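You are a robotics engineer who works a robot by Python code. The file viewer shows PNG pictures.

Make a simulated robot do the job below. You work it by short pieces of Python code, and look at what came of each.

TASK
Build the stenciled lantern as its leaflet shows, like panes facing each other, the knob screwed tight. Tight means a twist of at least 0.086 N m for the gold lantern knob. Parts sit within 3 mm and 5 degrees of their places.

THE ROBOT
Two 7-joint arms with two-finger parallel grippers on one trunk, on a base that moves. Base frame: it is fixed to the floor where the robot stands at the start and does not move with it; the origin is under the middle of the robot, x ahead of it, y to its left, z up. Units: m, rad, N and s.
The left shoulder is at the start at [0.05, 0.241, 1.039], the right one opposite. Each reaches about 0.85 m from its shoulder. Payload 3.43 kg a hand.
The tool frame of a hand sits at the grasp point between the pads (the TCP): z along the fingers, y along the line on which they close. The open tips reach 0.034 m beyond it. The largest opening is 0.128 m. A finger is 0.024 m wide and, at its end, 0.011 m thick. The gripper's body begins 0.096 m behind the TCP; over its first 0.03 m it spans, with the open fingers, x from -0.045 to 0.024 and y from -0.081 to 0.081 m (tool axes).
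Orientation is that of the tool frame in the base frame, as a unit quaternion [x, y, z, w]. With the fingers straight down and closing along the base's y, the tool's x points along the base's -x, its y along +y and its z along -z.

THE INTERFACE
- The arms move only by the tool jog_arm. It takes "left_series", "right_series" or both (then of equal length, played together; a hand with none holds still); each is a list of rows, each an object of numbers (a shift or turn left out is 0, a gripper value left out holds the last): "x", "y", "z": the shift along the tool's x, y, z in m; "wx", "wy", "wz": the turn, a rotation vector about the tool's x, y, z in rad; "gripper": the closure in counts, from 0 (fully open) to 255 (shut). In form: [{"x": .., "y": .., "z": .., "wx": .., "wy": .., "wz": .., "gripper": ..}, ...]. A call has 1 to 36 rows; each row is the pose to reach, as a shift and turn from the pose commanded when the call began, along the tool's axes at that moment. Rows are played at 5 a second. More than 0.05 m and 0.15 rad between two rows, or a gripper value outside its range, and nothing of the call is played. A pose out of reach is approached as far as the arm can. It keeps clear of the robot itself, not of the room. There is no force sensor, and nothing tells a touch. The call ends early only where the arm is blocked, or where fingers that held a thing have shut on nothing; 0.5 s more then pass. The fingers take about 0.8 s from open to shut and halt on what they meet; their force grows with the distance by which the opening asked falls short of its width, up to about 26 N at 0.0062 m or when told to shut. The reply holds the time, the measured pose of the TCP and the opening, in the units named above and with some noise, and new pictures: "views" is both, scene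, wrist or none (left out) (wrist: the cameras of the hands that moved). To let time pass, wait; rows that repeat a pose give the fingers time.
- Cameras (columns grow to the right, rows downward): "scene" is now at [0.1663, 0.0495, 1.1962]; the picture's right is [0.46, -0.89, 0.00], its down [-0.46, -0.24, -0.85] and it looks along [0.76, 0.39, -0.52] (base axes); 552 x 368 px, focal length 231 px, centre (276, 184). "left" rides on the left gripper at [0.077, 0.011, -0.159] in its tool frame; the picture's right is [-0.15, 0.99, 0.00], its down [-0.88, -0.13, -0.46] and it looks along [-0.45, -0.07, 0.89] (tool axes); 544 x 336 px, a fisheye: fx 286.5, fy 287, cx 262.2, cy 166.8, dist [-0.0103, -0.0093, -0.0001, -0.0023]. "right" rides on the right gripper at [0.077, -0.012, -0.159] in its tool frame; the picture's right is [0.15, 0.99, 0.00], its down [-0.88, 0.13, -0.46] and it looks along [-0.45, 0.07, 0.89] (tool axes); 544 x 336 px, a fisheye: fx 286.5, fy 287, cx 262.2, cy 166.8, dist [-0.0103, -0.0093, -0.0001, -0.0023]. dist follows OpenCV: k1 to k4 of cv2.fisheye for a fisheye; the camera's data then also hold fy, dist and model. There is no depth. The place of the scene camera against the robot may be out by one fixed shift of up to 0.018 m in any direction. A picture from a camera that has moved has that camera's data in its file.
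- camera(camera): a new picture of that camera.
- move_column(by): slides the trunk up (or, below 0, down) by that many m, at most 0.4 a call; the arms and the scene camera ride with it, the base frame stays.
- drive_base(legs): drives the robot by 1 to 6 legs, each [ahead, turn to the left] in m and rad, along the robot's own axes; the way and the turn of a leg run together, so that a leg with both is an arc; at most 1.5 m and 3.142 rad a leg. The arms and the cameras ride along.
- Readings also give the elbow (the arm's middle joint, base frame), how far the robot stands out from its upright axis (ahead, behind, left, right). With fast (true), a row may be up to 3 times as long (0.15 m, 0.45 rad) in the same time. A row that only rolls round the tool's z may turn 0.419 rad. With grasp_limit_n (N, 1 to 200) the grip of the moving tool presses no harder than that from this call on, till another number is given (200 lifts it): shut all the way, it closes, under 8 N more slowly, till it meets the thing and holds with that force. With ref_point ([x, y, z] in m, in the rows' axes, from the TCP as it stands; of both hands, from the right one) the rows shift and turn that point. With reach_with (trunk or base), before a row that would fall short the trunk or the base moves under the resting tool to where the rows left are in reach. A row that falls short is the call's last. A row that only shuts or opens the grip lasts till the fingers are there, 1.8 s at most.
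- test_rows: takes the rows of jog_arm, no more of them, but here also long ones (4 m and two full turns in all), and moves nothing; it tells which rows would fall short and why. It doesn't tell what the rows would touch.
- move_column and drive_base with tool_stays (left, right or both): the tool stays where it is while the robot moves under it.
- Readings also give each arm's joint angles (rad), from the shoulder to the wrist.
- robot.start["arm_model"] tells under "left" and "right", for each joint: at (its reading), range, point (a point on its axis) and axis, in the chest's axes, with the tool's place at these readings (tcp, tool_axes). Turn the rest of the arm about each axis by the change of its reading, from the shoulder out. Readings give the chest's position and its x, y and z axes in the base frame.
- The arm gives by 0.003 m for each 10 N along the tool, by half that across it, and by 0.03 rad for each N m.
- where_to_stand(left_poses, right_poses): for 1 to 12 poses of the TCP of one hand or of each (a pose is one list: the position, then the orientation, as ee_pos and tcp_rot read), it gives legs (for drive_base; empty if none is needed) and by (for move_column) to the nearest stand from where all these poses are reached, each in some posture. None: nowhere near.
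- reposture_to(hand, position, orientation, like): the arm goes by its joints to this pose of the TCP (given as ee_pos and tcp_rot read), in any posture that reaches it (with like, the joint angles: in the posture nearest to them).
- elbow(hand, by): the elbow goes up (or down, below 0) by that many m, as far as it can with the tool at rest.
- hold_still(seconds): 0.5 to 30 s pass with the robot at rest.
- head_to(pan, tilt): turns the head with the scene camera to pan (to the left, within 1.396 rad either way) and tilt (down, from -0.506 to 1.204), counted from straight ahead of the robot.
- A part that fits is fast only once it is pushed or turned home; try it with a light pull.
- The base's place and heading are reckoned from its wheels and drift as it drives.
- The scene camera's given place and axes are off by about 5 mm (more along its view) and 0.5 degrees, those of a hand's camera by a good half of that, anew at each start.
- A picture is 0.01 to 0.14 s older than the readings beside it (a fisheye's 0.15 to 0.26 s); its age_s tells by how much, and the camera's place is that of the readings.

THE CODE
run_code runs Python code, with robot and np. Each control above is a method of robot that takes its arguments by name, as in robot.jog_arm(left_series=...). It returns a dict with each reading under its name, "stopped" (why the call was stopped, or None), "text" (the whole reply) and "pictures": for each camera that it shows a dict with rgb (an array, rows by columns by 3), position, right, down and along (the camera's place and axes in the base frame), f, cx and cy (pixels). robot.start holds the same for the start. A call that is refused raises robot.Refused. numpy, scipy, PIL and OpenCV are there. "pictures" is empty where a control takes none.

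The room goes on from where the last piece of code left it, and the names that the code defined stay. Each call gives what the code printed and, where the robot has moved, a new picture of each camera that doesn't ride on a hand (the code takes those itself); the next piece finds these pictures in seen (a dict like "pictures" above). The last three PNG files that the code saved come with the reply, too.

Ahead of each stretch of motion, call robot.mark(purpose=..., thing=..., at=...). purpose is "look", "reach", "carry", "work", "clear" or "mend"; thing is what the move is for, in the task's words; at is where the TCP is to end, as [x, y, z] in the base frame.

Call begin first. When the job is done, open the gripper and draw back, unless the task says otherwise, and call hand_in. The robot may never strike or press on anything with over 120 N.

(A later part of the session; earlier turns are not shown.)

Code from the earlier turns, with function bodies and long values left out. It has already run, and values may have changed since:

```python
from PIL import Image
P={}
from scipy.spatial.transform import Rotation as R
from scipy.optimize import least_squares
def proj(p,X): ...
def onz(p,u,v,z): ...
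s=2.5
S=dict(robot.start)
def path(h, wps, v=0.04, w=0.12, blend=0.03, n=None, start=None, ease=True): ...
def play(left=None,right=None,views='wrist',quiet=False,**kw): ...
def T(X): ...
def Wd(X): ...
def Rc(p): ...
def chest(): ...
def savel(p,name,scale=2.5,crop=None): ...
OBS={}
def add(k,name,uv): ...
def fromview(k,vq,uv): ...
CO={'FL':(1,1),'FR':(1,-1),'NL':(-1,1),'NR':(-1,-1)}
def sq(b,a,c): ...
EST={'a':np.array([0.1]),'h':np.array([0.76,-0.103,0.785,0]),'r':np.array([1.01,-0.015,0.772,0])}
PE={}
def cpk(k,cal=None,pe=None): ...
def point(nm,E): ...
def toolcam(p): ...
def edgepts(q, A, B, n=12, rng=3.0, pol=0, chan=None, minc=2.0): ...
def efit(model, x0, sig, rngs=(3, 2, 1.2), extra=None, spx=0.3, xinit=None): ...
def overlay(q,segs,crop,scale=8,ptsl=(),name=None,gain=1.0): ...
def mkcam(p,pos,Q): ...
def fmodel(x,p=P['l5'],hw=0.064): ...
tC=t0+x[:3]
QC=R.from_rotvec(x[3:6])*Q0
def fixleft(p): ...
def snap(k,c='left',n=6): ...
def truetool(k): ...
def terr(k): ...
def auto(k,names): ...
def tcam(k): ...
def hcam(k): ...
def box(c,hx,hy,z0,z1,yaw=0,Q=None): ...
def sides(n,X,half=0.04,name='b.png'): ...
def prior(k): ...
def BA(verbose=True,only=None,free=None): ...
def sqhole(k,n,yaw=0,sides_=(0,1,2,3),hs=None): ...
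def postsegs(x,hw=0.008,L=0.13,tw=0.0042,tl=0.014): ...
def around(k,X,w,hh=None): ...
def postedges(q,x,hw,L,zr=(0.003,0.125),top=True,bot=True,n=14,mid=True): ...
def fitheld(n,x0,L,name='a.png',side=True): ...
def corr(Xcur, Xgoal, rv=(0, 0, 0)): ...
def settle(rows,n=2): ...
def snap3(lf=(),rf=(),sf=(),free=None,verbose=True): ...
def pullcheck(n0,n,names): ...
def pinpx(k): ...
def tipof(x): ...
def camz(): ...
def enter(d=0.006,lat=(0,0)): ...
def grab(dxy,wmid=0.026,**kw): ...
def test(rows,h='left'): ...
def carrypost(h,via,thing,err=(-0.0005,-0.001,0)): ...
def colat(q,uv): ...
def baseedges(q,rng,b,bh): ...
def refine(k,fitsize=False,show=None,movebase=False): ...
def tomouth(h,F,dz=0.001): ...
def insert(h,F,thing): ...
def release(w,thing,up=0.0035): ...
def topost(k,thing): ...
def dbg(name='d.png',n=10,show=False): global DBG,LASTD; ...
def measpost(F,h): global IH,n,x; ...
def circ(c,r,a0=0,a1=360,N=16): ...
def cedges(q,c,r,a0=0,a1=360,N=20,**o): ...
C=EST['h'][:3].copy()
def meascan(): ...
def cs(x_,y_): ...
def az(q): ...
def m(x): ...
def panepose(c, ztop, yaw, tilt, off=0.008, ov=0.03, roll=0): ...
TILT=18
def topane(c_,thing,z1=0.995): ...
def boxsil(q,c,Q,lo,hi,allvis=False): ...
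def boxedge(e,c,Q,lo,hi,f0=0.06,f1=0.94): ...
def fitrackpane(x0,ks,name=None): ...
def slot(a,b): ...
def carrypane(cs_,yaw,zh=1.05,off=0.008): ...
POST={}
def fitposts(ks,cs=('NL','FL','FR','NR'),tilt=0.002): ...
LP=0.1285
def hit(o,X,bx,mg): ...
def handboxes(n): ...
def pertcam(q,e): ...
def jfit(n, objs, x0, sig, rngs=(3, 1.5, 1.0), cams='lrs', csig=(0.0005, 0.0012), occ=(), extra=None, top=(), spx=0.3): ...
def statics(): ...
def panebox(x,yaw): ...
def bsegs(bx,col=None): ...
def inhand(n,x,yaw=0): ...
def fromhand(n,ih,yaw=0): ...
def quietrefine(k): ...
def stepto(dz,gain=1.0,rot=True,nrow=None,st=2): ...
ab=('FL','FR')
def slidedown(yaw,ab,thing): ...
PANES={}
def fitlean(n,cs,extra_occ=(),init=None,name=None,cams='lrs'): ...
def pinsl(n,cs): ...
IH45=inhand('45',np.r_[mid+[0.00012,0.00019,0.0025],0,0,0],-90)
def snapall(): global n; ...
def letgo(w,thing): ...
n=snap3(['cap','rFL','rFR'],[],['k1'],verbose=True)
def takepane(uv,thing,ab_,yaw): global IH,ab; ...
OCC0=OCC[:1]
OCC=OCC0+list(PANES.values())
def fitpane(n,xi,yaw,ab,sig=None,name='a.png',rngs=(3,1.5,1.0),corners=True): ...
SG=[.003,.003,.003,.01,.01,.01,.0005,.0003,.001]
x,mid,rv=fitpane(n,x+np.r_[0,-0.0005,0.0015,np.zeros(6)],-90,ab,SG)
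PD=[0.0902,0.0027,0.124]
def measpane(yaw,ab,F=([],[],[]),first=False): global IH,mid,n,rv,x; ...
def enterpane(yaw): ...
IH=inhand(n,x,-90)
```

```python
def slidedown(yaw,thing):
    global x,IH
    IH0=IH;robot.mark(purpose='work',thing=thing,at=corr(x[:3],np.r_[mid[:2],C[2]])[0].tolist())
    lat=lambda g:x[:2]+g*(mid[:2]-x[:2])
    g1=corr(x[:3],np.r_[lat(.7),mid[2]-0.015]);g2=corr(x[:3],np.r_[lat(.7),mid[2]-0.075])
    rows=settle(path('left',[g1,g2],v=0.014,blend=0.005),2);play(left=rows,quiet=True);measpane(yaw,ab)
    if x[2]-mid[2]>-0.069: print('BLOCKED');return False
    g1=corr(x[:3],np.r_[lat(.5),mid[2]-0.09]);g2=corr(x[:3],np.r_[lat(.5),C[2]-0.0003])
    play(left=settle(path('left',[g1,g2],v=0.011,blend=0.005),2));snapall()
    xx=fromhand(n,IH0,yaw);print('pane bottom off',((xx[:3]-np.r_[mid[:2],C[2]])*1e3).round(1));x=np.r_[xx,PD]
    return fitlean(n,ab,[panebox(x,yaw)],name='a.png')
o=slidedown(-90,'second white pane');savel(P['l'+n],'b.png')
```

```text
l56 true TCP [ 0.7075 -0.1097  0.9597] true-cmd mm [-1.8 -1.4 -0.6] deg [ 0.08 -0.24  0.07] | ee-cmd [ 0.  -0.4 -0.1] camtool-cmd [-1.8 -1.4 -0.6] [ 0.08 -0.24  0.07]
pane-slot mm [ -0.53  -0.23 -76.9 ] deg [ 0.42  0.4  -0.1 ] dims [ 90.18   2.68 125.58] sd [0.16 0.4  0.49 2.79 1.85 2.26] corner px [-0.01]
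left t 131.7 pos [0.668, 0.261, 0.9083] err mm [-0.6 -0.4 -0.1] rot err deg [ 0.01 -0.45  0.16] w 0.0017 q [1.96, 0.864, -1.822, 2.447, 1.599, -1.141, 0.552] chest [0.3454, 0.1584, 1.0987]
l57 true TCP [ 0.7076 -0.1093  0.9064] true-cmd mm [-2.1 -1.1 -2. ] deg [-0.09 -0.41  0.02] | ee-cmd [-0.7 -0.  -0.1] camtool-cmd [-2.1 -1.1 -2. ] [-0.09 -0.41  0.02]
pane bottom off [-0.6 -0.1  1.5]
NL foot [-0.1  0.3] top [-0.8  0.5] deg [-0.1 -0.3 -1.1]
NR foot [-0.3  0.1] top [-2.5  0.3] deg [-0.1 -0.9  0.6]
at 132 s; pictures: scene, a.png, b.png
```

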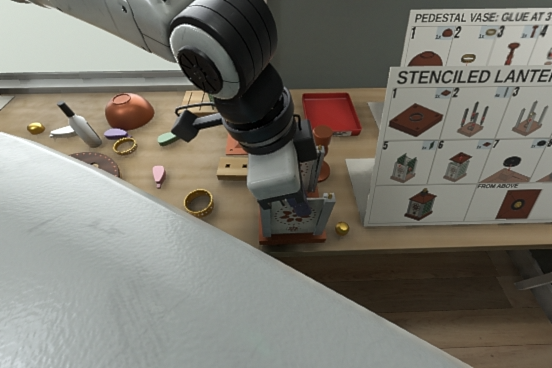

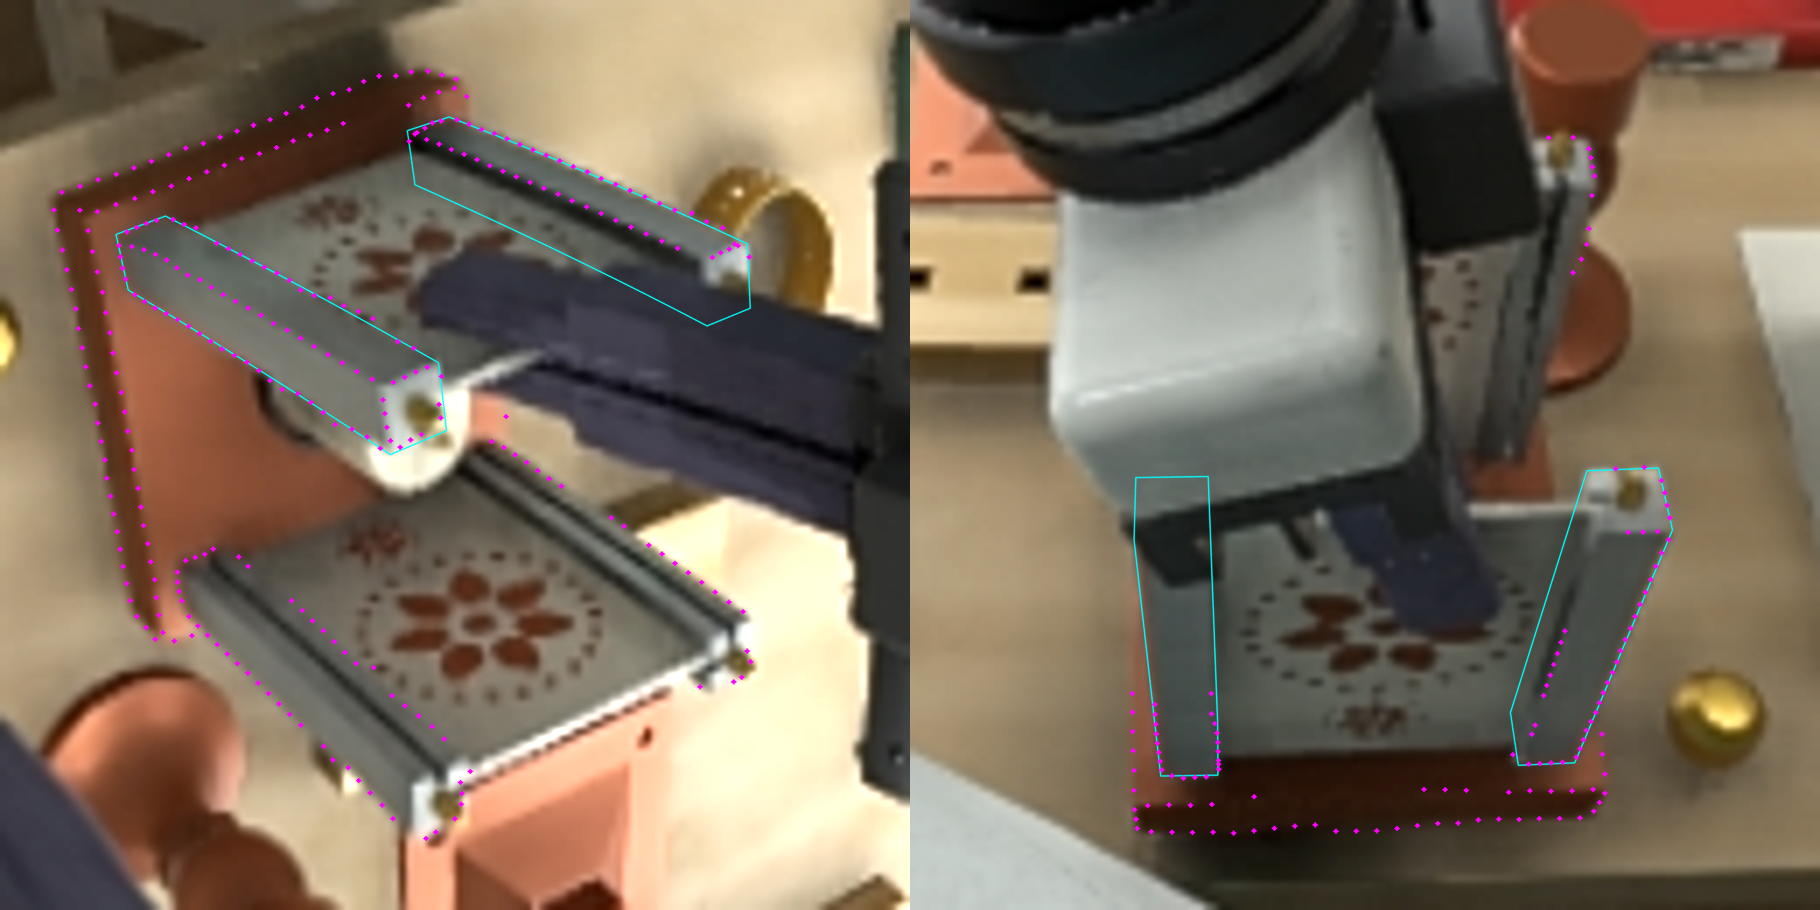

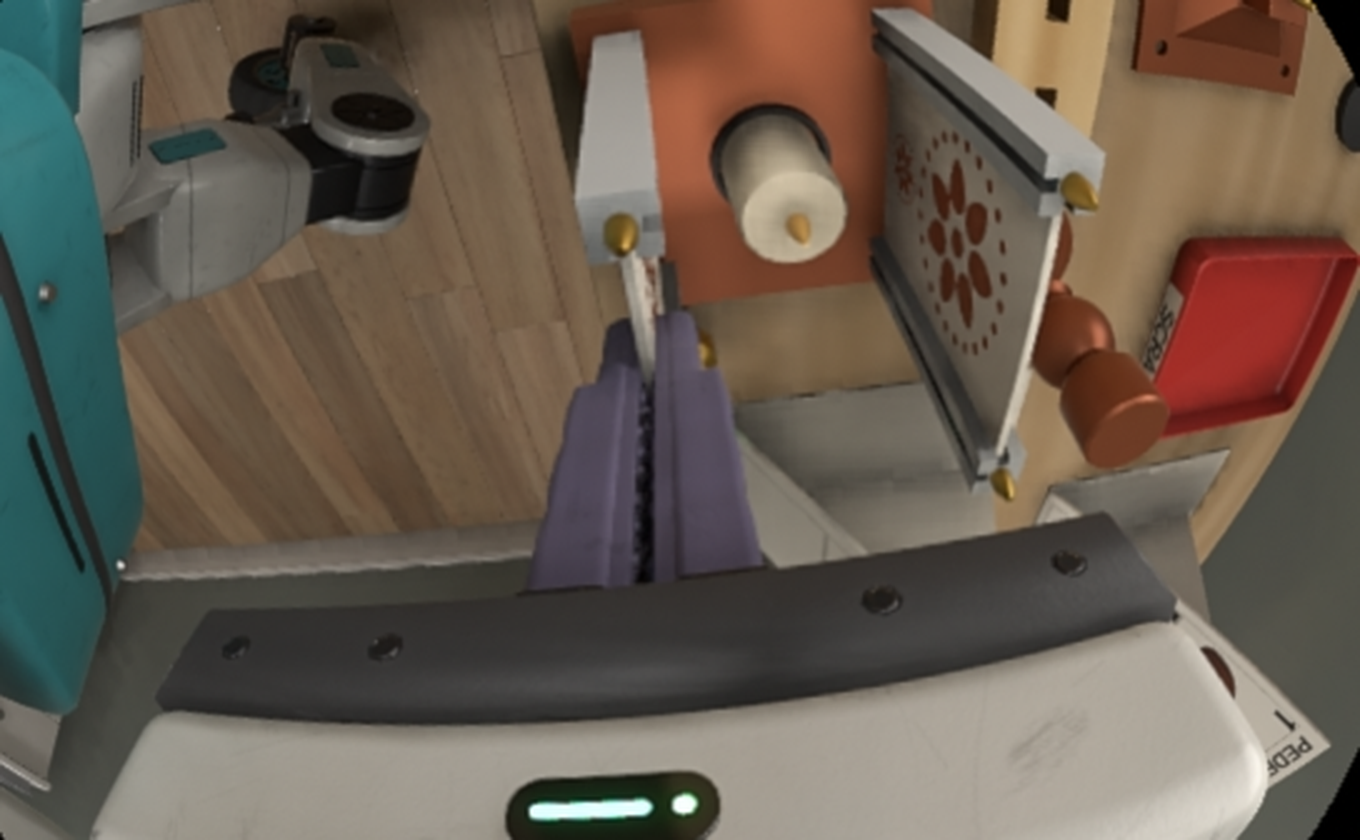

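```python
PANES['near']=panebox(np.r_[mid[:2],C[2],0,0,0,PD],-90);OCC=OCC0+list(PANES.values())
letgo(0.022,'second white pane')
topane((1.156,0.0995),'first green pane',z1=0.99)
n=snap3(['cap','rFL','rFR'],[],['k1'],verbose=True);quietrefine('r'+n);quietrefine('s'+n)
savel(P['l'+n],'a.png')
o=fitlean(n,['FL','FR','NL','NR'],name='b.png',cams='rs')
qs=[tcam(k) for k in('l48','l49','l57','l47','s50','r50')];xc,sd,ms,info=efit(lambda x:sum([cedges(q,x[:3],x[3],N=24) for q in qs[:5]],[]),[*C[:2],0.829,0.018],[.001,.001,.004,.001]);print('candle top',xc,sd*1e3)
```

```text
TEST every row is in reach
left t 137.6 pos [0.9542, 0.6652, 0.8903] err mm [ 1.2 -0.4  0.2] rot err deg [ 0.09 -0.22  0.16] w 0.0216 q [1.824, 0.956, -1.967, 1.091, 1.588, -1.222, 0.677] chest [0.3454, 0.1583, 1.0985]
cost 6.2 19
l58 2 rms px 0.11 [ 0.3 -0.9  0.3 -1.8 -0.3 -0.1]
s58 1 rms px 0.05 [ 0.2 -0.1  0.  -0.1 -0.5 -0.4]
l58 true TCP [1.157  0.0965 0.8902] true-cmd mm [-1.1 -3.   0.1] deg [ 0.03 -0.19  0.06] | ee-cmd [ 0.9 -1.   0.2] camtool-cmd [-0.8 -1.8 -0.1] [ 0.13 -0.23  0.07]
FL foot [0.4 0.3] top [-0.2  0.6] deg [-0.2 -0.3  0.1]
FR foot [0.6 0.5] top [0.1 0.3] deg [ 0.1 -0.2 -0.7]
NL foot [-0.1 -0. ] top [-0.5  0.4] deg [-0.2 -0.2  0. ]
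NR foot [0.3 0.3] top [-0.5  0.2] deg [ 0.  -0.3 -0.9]
candle top [ 0.7588 -0.1059  0.8315  0.0178] [0.0537 0.1089 0.171  0.0396]
at 138 s; pictures: scene, a.png, b.png
```

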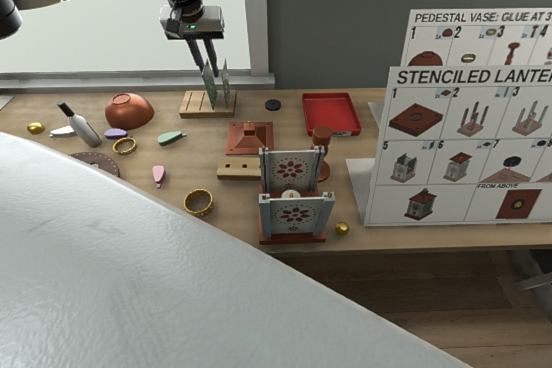

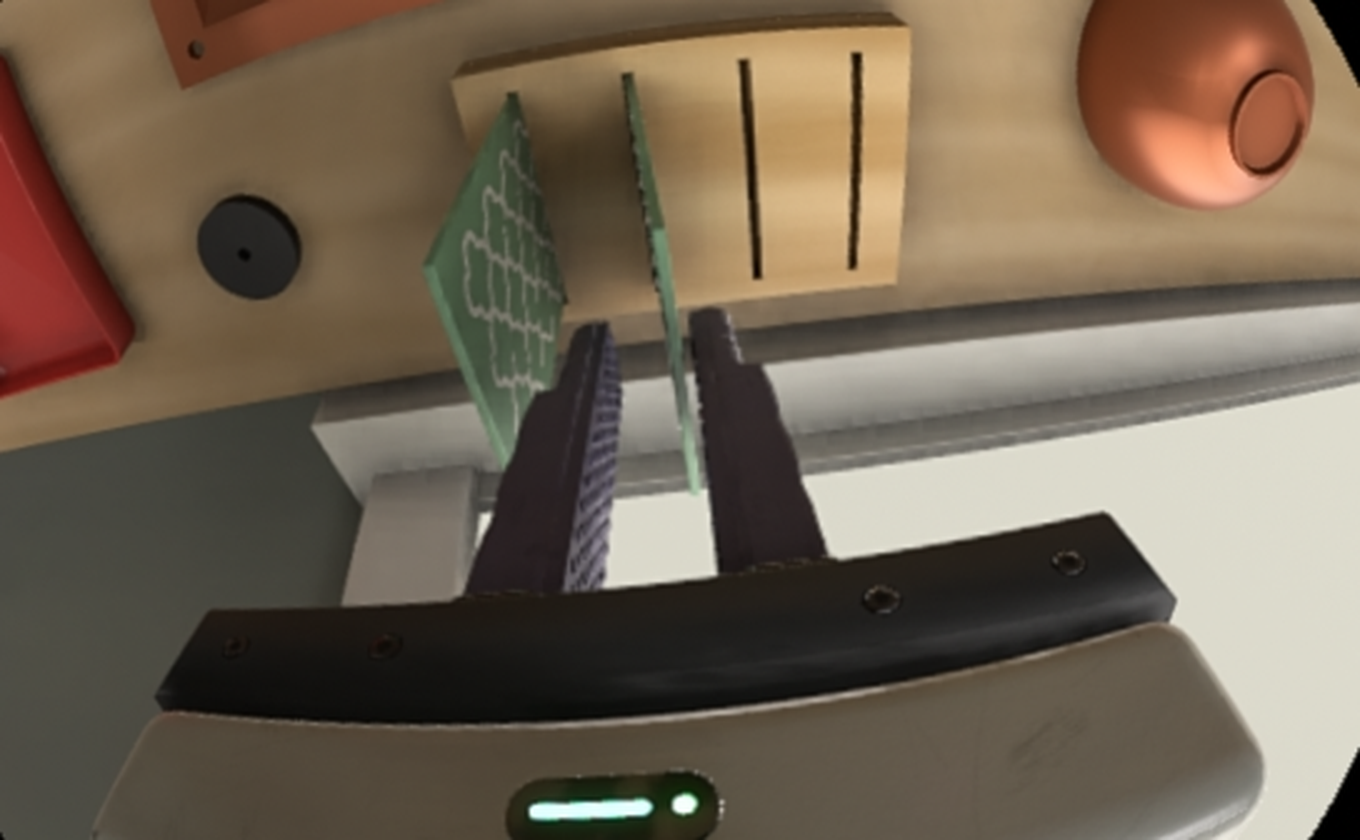

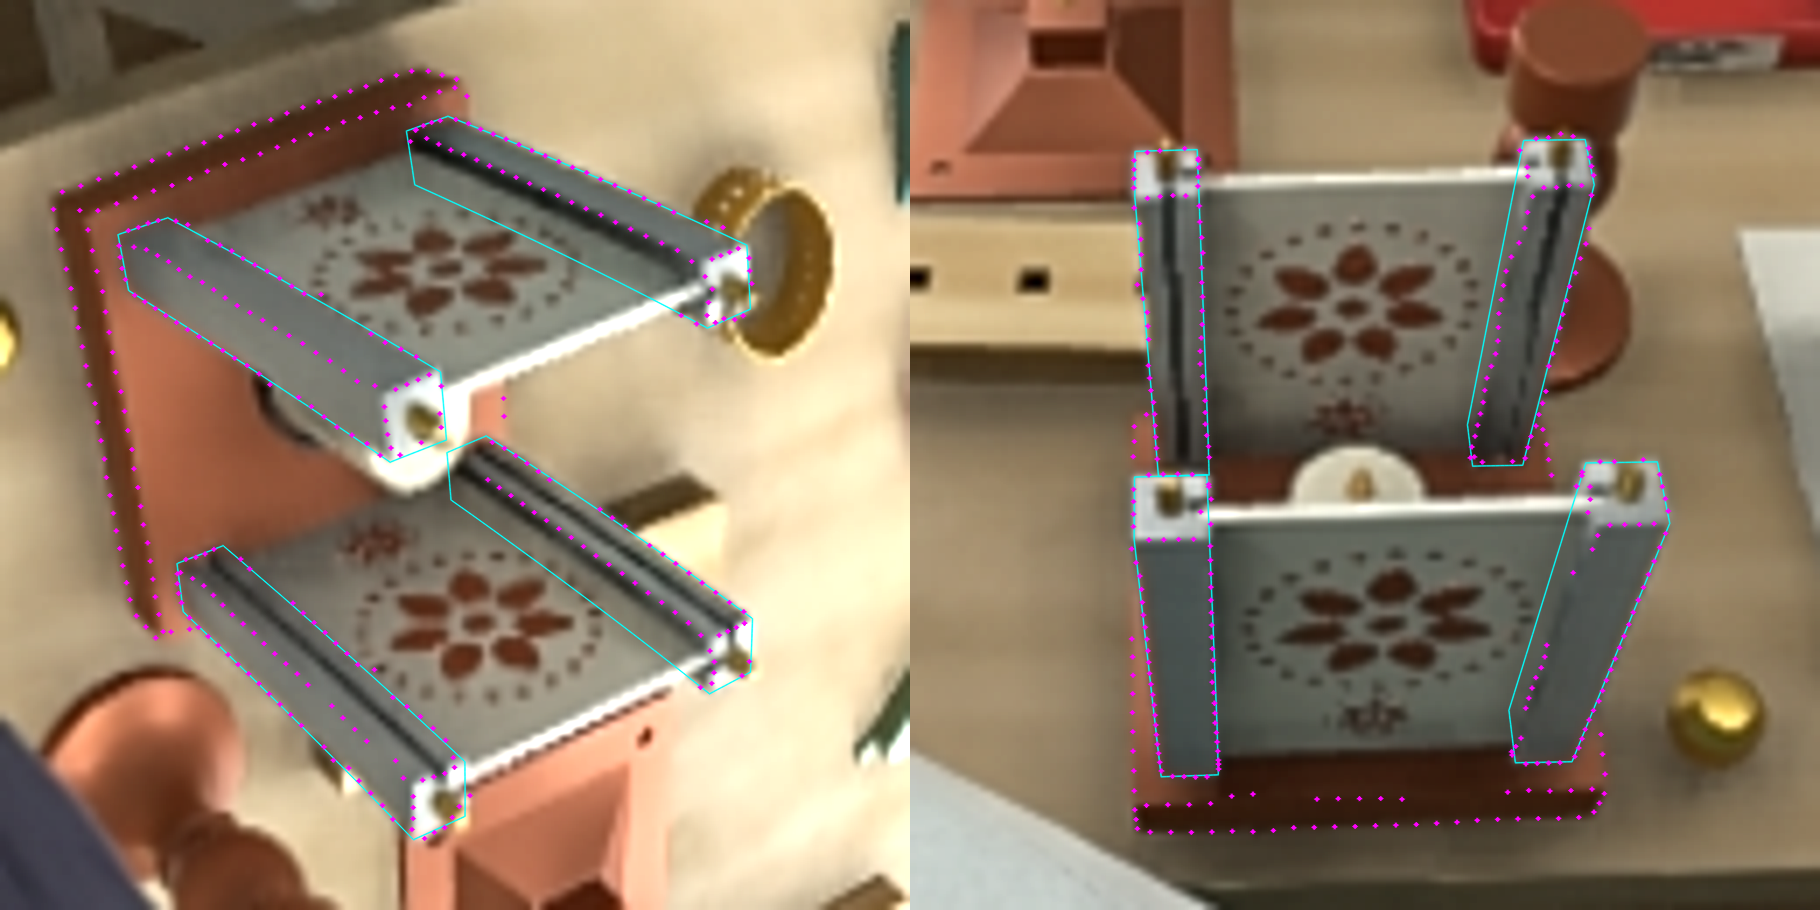

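```python
takepane((627,73),'first green pane',('NR','FR'),0)
savel(P['l'+n],'b.png')
```

```text
slot [1.109  0.0985 0.777 ] tcp [1.157  0.0965 0.8902]
left t 138.5 pos [0.9537, 0.6661, 0.89] err mm [ 1.6 -0.9 -0.1] rot err deg [ 0.09 -0.22  0.16] w 0.002 q [1.824, 0.962, -1.967, 1.091, 1.588, -1.222, 0.672] chest [0.3454, 0.1584, 1.0985]
28
TEST every row is in reach
left t 144.2 pos [0.7384, 0.2445, 1.0509] err mm [ 0.1 -2.2 -1.2] rot err deg [-0.02 -0.25  0.14] w 0.002 q [2.267, 0.415, -1.71, 1.932, 1.929, -1.634, 1.986] chest [0.3454, 0.1584, 1.0985]
l59 true TCP [ 0.7593 -0.1587  1.0522] true-cmd mm [-3.4 -2.9  0.2] deg [ 0.15 -0.13  0.11] | ee-cmd [-1.  -2.  -1.2] camtool-cmd [-3.4 -2.9  0.2] [ 0.15 -0.13  0.11]
pane-slot mm [-1.46 -2.72 12.22] deg [-0.15  0.13 -0.63] dims [ 90.24   1.17 126.16] sd [0.23 0.1  0.48 1.27 2.42 1.93] corner px [-0.01  0.02]
pane-slot mm [-2.82 -2.39 11.91] deg [-0.13  0.69 -0.63] dims [ 90.41   0.93 126.5 ] sd [0.24 0.12 0.5  1.39 2.49 2.  ] corner px [0.08 0.03]
at 144 s; pictures: scene, a.png, b.png
```

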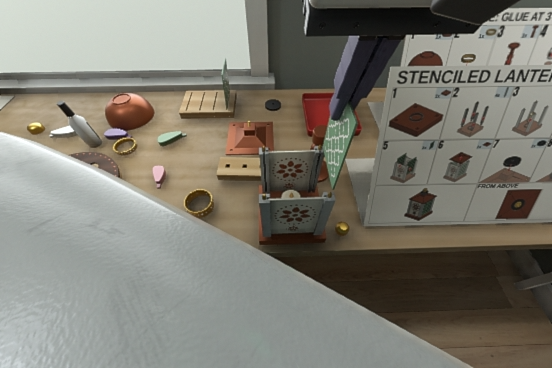

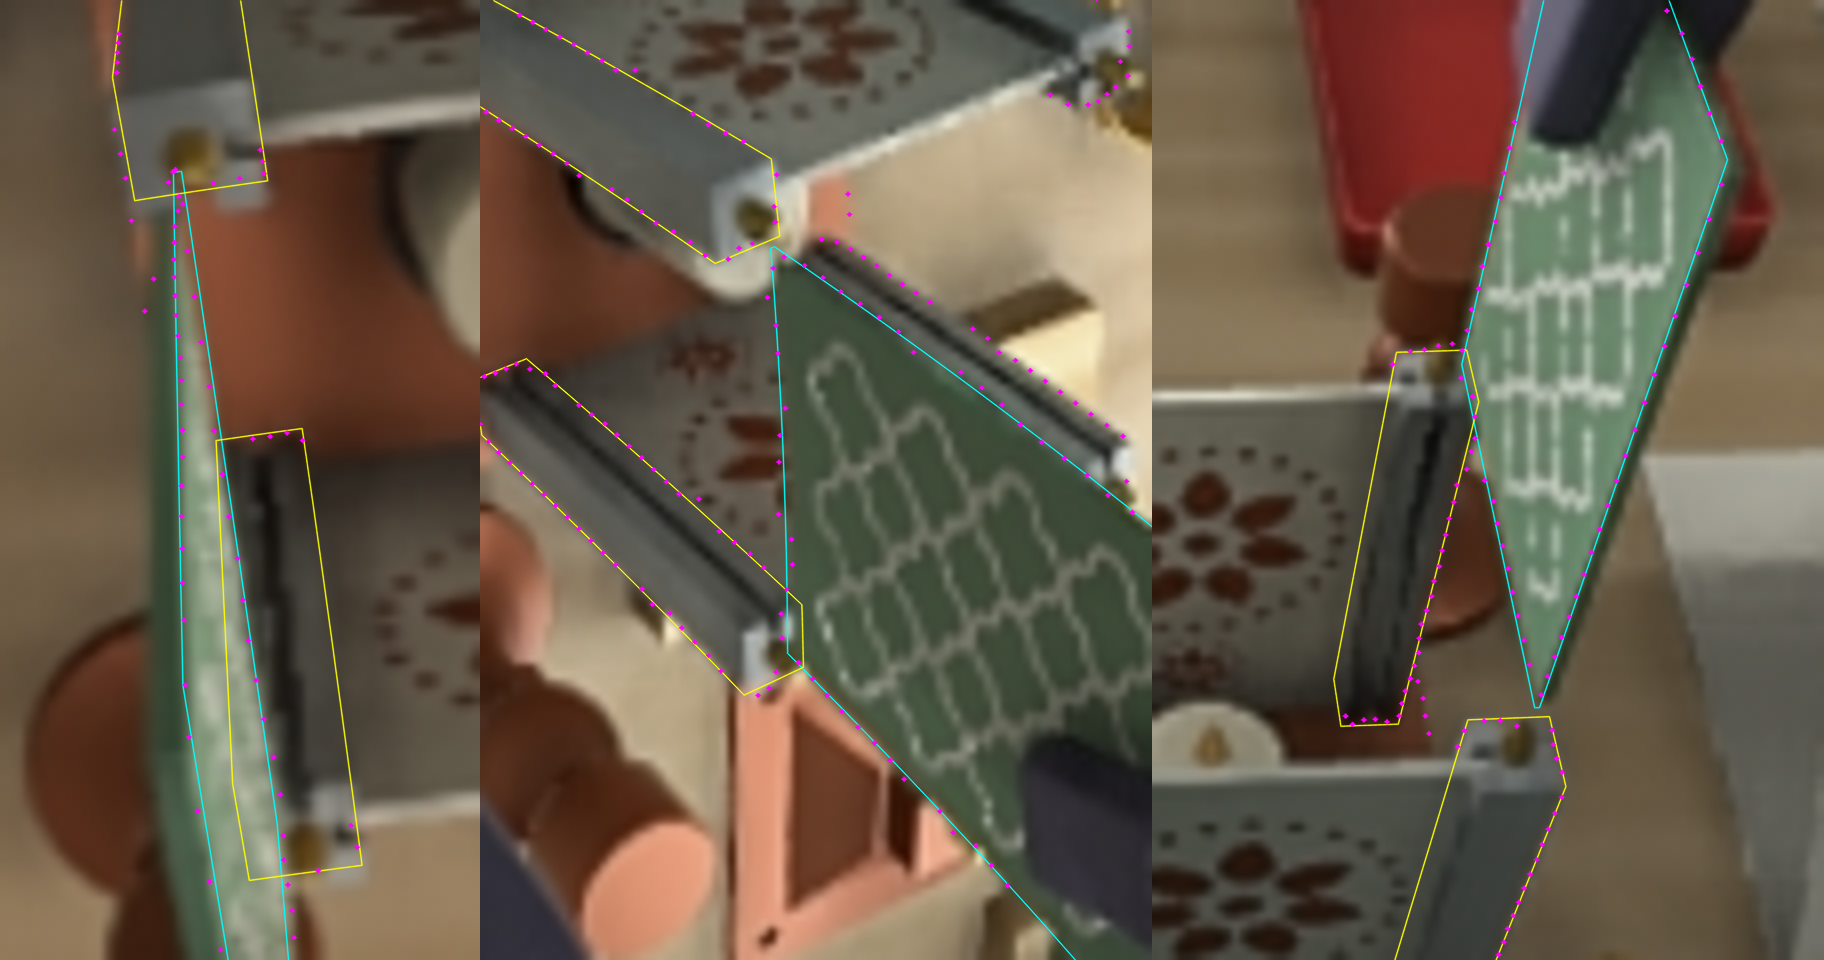

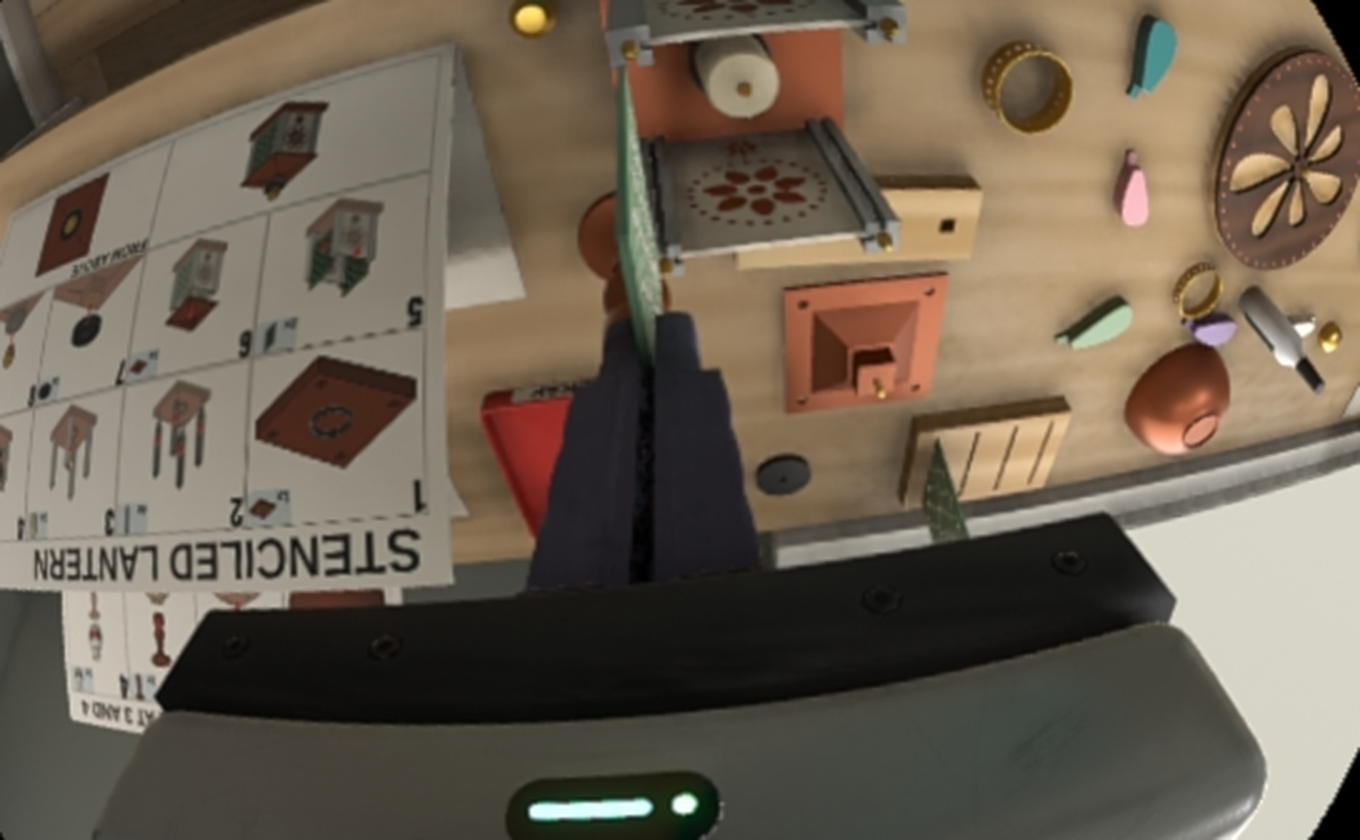

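```python
def toolof(q):
    Q=Rc(q)*QC.inv();return q['position']-Q.apply(tC),Q
def planeinhand(x,yaw,q):
    p,Q=toolof(q);c,Qp,lo,hi=panebox(x,yaw);return Q.inv().apply(c+Qp.apply([[-.045,0,0],[.045,0,0],[0,0,.12]])-p)[:,1]
PL=[];occ_=OCC
for k,ab_,v in(('43',('FL','FR'),(-1.7,-2.55,18.5)),('44',('FL','FR'),(-.8,.5,4)),('45',('FL','FR'),(.1,.2,2.5)),('53',('NL','NR'),(.97,.14,2)),('54',('NL','NR'),(-.14,.12,.75))):
    m_=sum(POST[c_][:3] for c_ in ab_)/2+[0,0,LP]
    x_,sd,Q_,M=jfit(k,lambda x:dict(statics(),pane=panebox(x,-90)),np.r_[m_+np.array(v)*1e-3,0,0,0,PD],[.002]*3+[.01]*3+[1e-5,1e-5,.001],occ=OCC0,top=('_base',),rngs=(2,1.2,1),csig=(.0015,.003))
    PL.append(planeinhand(x_,-90,Q_['l']));print(k,PL[-1]*1e3)
PL=np.mean(PL,0)
FL_=['pNR','pNL','pFL','k1','rNL','rNR','rFL','rFR']
PE['l'+n]=np.zeros(6);auto('l'+n,FL_);refine('l'+n);dbg(show=True)
```

```text
43 [-0.0923 -0.1132 -0.147 ]
44 [-0.0087 -0.1708 -0.1876]
45 [-0.0937 -0.2595 -0.237 ]
53 [ 0.1419 -0.277  -0.2369]
54 [ 0.06   -0.1817 -0.2229]
l59 [-0.1 -1.9 -0.9 -0.6 -2.2  1.   0.  -0.   0.   0. ] {'pNR': [0.0, -0.7], 'pNL': [-0.1, 0.1], 'pFL': [-0.0, -0.1], 'k1': [-0.4, 0.2], 'rNL': [0.1, -0.0], 'rNR': [0.2, 0.0], 'rFL': [0.2, -0.1], 'rFR': [0.1, 0.0], 'NLFL': (11, 0.02)}
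at 144 s; pictures: d.png
```

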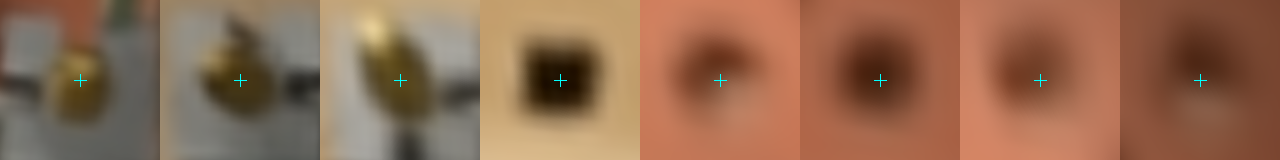

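```python
def jfit(n,objs,x0,sig,rngs=(3,1.5,1.0),cams='lrs',csig=(0.0005,0.0012),occ=(),extra=None,top=(),spx=0.3,chan={},store=False):
    q0={c:tcam(c+n) for c in cams};nx=len(x0);x0=np.r_[x0,np.zeros(6*len(cams))];sig=np.r_[sig,np.tile(np.repeat(csig,3),len(cams))];x=x0.copy();hb=handboxes(n)+list(occ)
    cs=lambda x:{c:pertcam(q0[c],x[nx+6*i:nx+6*i+6]) for i,c in enumerate(cams)}
    FT={c:[(point(nm,EST),OBS[(k,nm)]) for k,nm in OBS if k==c+n] for c in cams};FT={c:[np.array(a) for a in zip(*v)] for c,v in FT.items() if v}
    for rng in rngs:
        O=objs(x);Q_=cs(x);M=[]
        for c,q in Q_.items():
            for nm,bx in O.items():
                U=[];UV=[];NR=[];lo,hi=np.array(bx[2]),np.array(bx[3])
                for e in boxsil(q,*bx,allvis=nm in top):
                    L=(hi-lo)[e[0]]
                    if L<0.005 and c!='l': continue
                    N=1 if L<0.005 else (4 if L<0.02 else int(L/0.006));f0=0.5 if L<.005 else min(0.2,0.004/L)
                    A,B=boxedge(e,*bx,f0,1-f0+1e-3);fr,uv,nr=edgepts(q,A,B,n=N,rng=rng if nm[0]!='_' else min(rng,1.5),chan=chan.get(nm))
                    if not len(fr): continue
                    X=A+fr[:,None]*(B-A);ok=np.ones(len(X),bool)
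                    for b2 in hb+[b for k,b in O.items() if k!=nm and k!='_base']:
                        h_,tn=hit(q['position'],X,b2,0.0018);ok&=~(h_&(tn<1))
                    ok&=colat(q,uv).sum(1)>12
                    U+=list((bx[1].inv().apply(X[ok]-bx[0])-lo)/(hi-lo)) if ok.any() else [];UV+=list(uv[ok]);NR+=list(nr[ok])
                if U: M.append((c,nm,np.array(U),np.array(UV),np.array(NR)))
        def f(x):
            O=objs(x);Q_=cs(x);res=[]
            for c,nm,U,UV,NR in M:
                c0,Q,lo,hi=O[nm];X=c0+Q.apply(np.array(lo)+U*(np.array(hi)-lo));res.append(((proj(Q_[c],X)-UV)*NR).sum(1)/spx)
            for c,(X,UV) in FT.items(): res.append((proj(Q_[c],X)-UV).ravel()/0.3)
            return np.concatenate(res+[(x-x0)/sig]+([extra(x,Q_)] if extra else []))
        r=least_squares(f,x,x_scale=sig,loss='soft_l1');x=r.x
    sd=np.sqrt(np.diag(np.linalg.pinv((r.jac*sig).T@(r.jac*sig))))*sig
    if store:
        for i,c in enumerate(cams): e=x[nx+6*i:nx+6*i+6];PE[c+n]=PE.get(c+n,np.zeros(6))+np.r_[Wd(e[:3]),Wd(e[3:])]
    return x[:nx],sd[:nx],cs(x),M
GCH=[-1,1.,0]
def fitpane(n,xi,yaw,ab,sig=None,name='a.png',rngs=(3,1.5,1.0)):
    pbx=lambda x:panebox(np.r_[x[:6],PD],yaw)
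    extra=lambda x,Q_:np.tile((planeinhand(np.r_[x[:6],PD],yaw,Q_['l'])-PL)/0.0003,6)
    x,sd,Q_,M=jfit(n,lambda x:dict(statics(),pane=pbx(x)),xi[:6],sig[:6],occ=OCC,top=tuple(statics()),rngs=rngs,csig=(0.0015,0.003),extra=extra,chan={'pane':GCH},store=True)
    x=np.r_[x,PD];bx=pbx(x);A,B=[POST[c_][:3]+R.from_rotvec(POST[c_][3:]).apply([0,0,LP]) for c_ in ab];mid=(A+B)/2;d=(B-A)/np.linalg.norm(B-A);syaw=np.arctan2(d[1],d[0])
    rv=x[3:6]-[0,0,syaw-np.radians(yaw)]
    print('pane-slot mm',((x[:3]-mid)*1e3).round(2),'deg',np.degrees(rv).round(2),'sd',(sd[:6]*1e3).round(2),'plane',(extra(x,Q_)[:3]*.3).round(2))
    ims=[]
    for c in 'lrs':
        q=Q_[c];sg=[boxedge(e,*bx,0,1) for e in boxsil(q,*bx)]+sum([[boxedge(e,*statics()['_'+k],0,1)+((255,255,0),) for e in boxsil(q,*statics()['_'+k])] for k in ab],[])
        u=proj(q,mid+[0,0,0.02])[0];cr=(228,0,288,120) if c=='l' else (int(u[0])-42,int(u[1])-60,int(u[0])+42,int(u[1])+60)
        ims.append(overlay(q,sg,cr,8,[m[3] for m in M if m[0]==c],gain=1.3))
    Image.fromarray(np.hstack(ims)).save(name);return x,mid,rv
for c_ in CO:
    v=o[c_];POST[c_][:2]=0.5*POST[c_][:2]+0.5*(v[:3]+R.from_rotvec(v[3:]).apply([0,0,0.07]))[:2];POST[c_][5]=0.0015
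IH=inhand('58',np.array([1.109+0.0462,0.0965,0.7625,0,0,0]));IH[0][1]=-0.0002
x,mid,rv=fitpane(n,fromhand(n,IH,0),0,ab,[.003]*3+[.01]*3,rngs=(2.5,1.5,1))
x,mid,rv=fitpane(n,x,0,ab,[.003]*3+[.01]*3,rngs=(1.5,1));print(inhand(n,x,0)[0],IH[0]);IH=inhand(n,x,0)
```

```text
pane-slot mm [-3.01 -3.22 14.67] deg [ 0.19  0.42 -0.11] sd [0.25 0.08 0.28 0.97 2.95 1.19] plane [0.25 0.15 0.02]
pane-slot mm [-2.98 -3.22 14.7 ] deg [ 0.19  0.45 -0.1 ] sd [0.25 0.08 0.28 0.96 2.89 1.19] plane [0.24 0.16 0.02]
[0.0418 0.0001 0.1193] [ 0.0416 -0.0002  0.1207]
at 144 s; pictures: a.png
```

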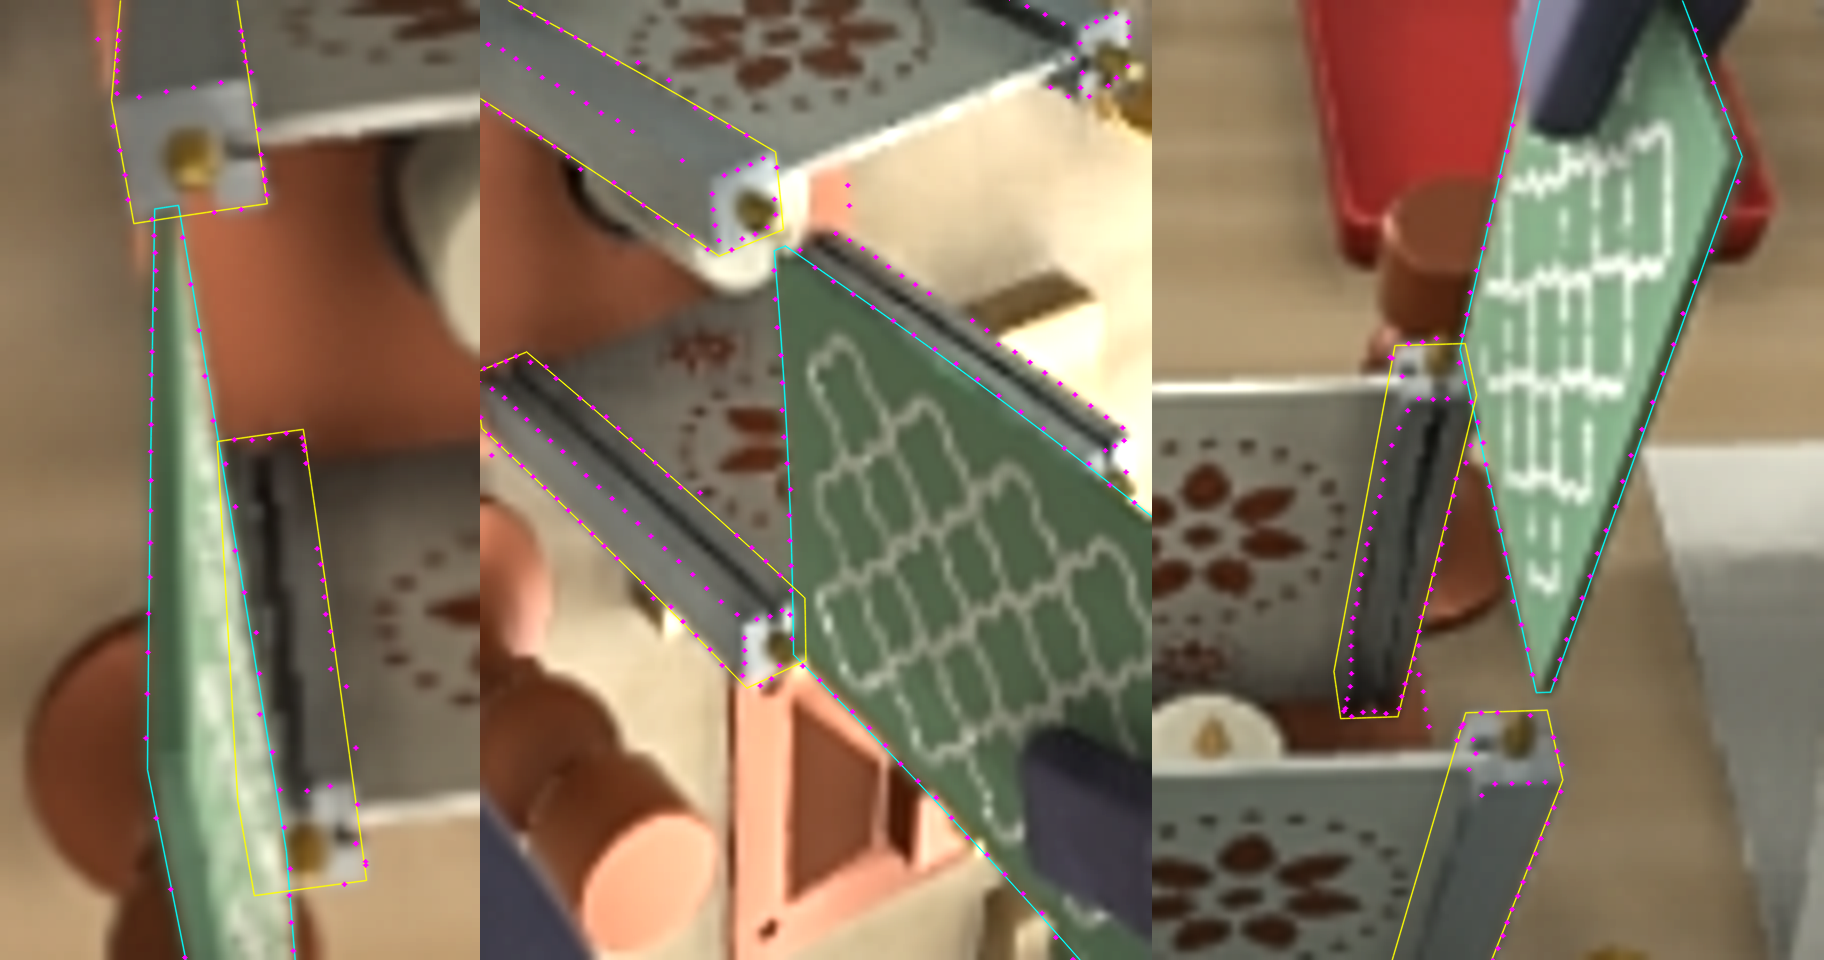

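```python
FL_=['pNL','pFL','k1','rNL','rNR','rFL','rFR']
def snapall():
    global n
    n=snap3(FL_,[],[],verbose=False)
    for c in 'lrs': quietrefine(c+n)
rv[1]=0
stepto(0.0045);measpane(0,ab)
```

```text
l60 true TCP [ 0.7633 -0.1546  1.0408] true-cmd mm [-2.4 -2.1 -1.1] deg [ 0.07 -0.13  0.14] | ee-cmd [-0.4 -0.2 -1. ] camtool-cmd [-0.3 -0.4 -0.6] [ 0.18 -0.09  0.11]
pane-slot mm [1.01 2.46 4.68] deg [ 0.1   0.44 -0.08] sd [0.21 0.07 0.28 0.9  2.16 1.14] plane [0.12 0.12 0.03]
at 146 s; pictures: scene, a.png
```

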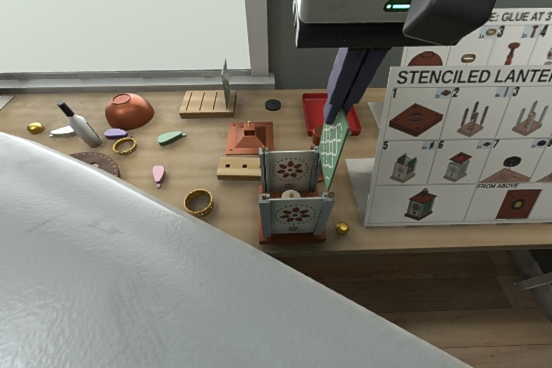

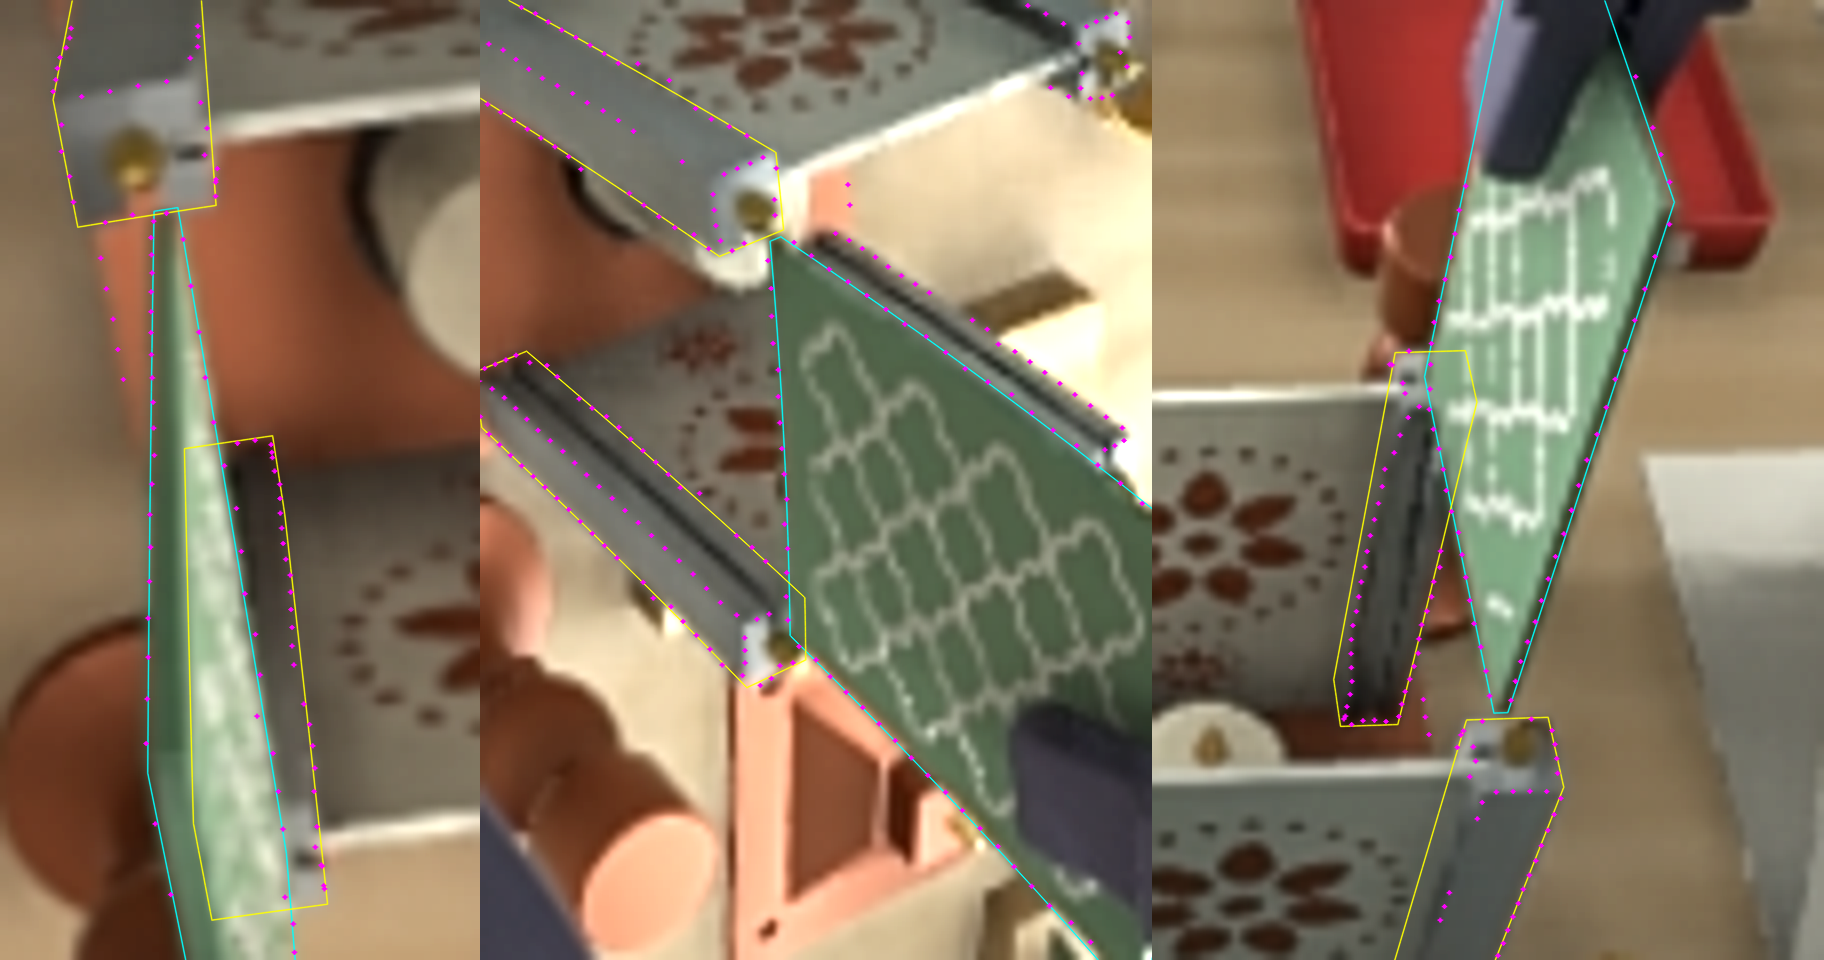

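```python
print(enterpane(0))
```

```text
l61 true TCP [ 0.7624 -0.1543  1.0388] true-cmd mm [-1.9 -0.  -1.1] deg [0.06 0.1  0.09] | ee-cmd [ 0.6  0.7 -0.7] camtool-cmd [-0.6  0.4 -0.7] [0.11 0.15 0.02]
pane-slot mm [0.25 2.05 3.31] deg [ 0.18  0.28 -0.18] sd [0.21 0.07 0.28 0.88 2.4  1.08] plane [-0.02 -0.04  0.01]
l62 true TCP [ 0.7624 -0.157   1.0367] true-cmd mm [-1.7 -1.4 -1.5] deg [ 0.12  0.07 -0.06] | ee-cmd [ 0.2 -0.8 -1.1] camtool-cmd [-0.5 -1.6 -2.1] [ 0.14  0.15 -0.  ]
pane-slot mm [ 0.03 -0.41  1.71] deg [ 0.21  0.34 -0.25] sd [0.22 0.07 0.28 0.9  2.36 1.1 ] plane [ 0.06 -0.06 -0.02]
l63 true TCP [ 0.7623 -0.1577  1.036 ] true-cmd mm [-1.8 -2.3 -2.1] deg [ 0.09  0.09 -0.21] | ee-cmd [ 0.1 -1.  -1. ] camtool-cmd [-0.5 -1.8 -2.1] [ 0.14  0.17 -0.2 ]
pane-slot mm [-0.12 -0.88  0.96] deg [ 0.18  0.41 -0.2 ] sd [0.23 0.07 0.3  0.92 2.55 1.12] plane [ 0.18  0.05 -0.02]
l64 true TCP [ 0.7609 -0.1569  1.0387] true-cmd mm [-2.6 -2.2 -0.1] deg [ 0.07 -0.04 -0.33] | ee-cmd [0.7 0.  0.4] camtool-cmd [-1.  -1.1  0.1] [ 0.1   0.08 -0.34]
pane-slot mm [-0.05  0.03  3.04] deg [ 0.1  -0.28 -0.19] sd [0.22 0.07 0.3  0.91 2.66 1.11] plane [0.06 0.02 0.07]
l65 true TCP [ 0.7613 -0.1566  1.0323] true-cmd mm [-2.2 -1.8  0.6] deg [ 0.1  -0.14 -0.27] | ee-cmd [-0.8 -1.4  0.7] camtool-cmd [-0.8 -1.5  0.8] [ 0.17 -0.07 -0.26]
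pane-slot mm [ 0.51  0.2  -3.72] deg [ 0.19 -0.21 -0.14] sd [0.24 0.07 0.3  0.93 2.57 1.14] plane [ 0.07 -0.01 -0.03]
True
at 150 s; pictures: scene, a.png
```

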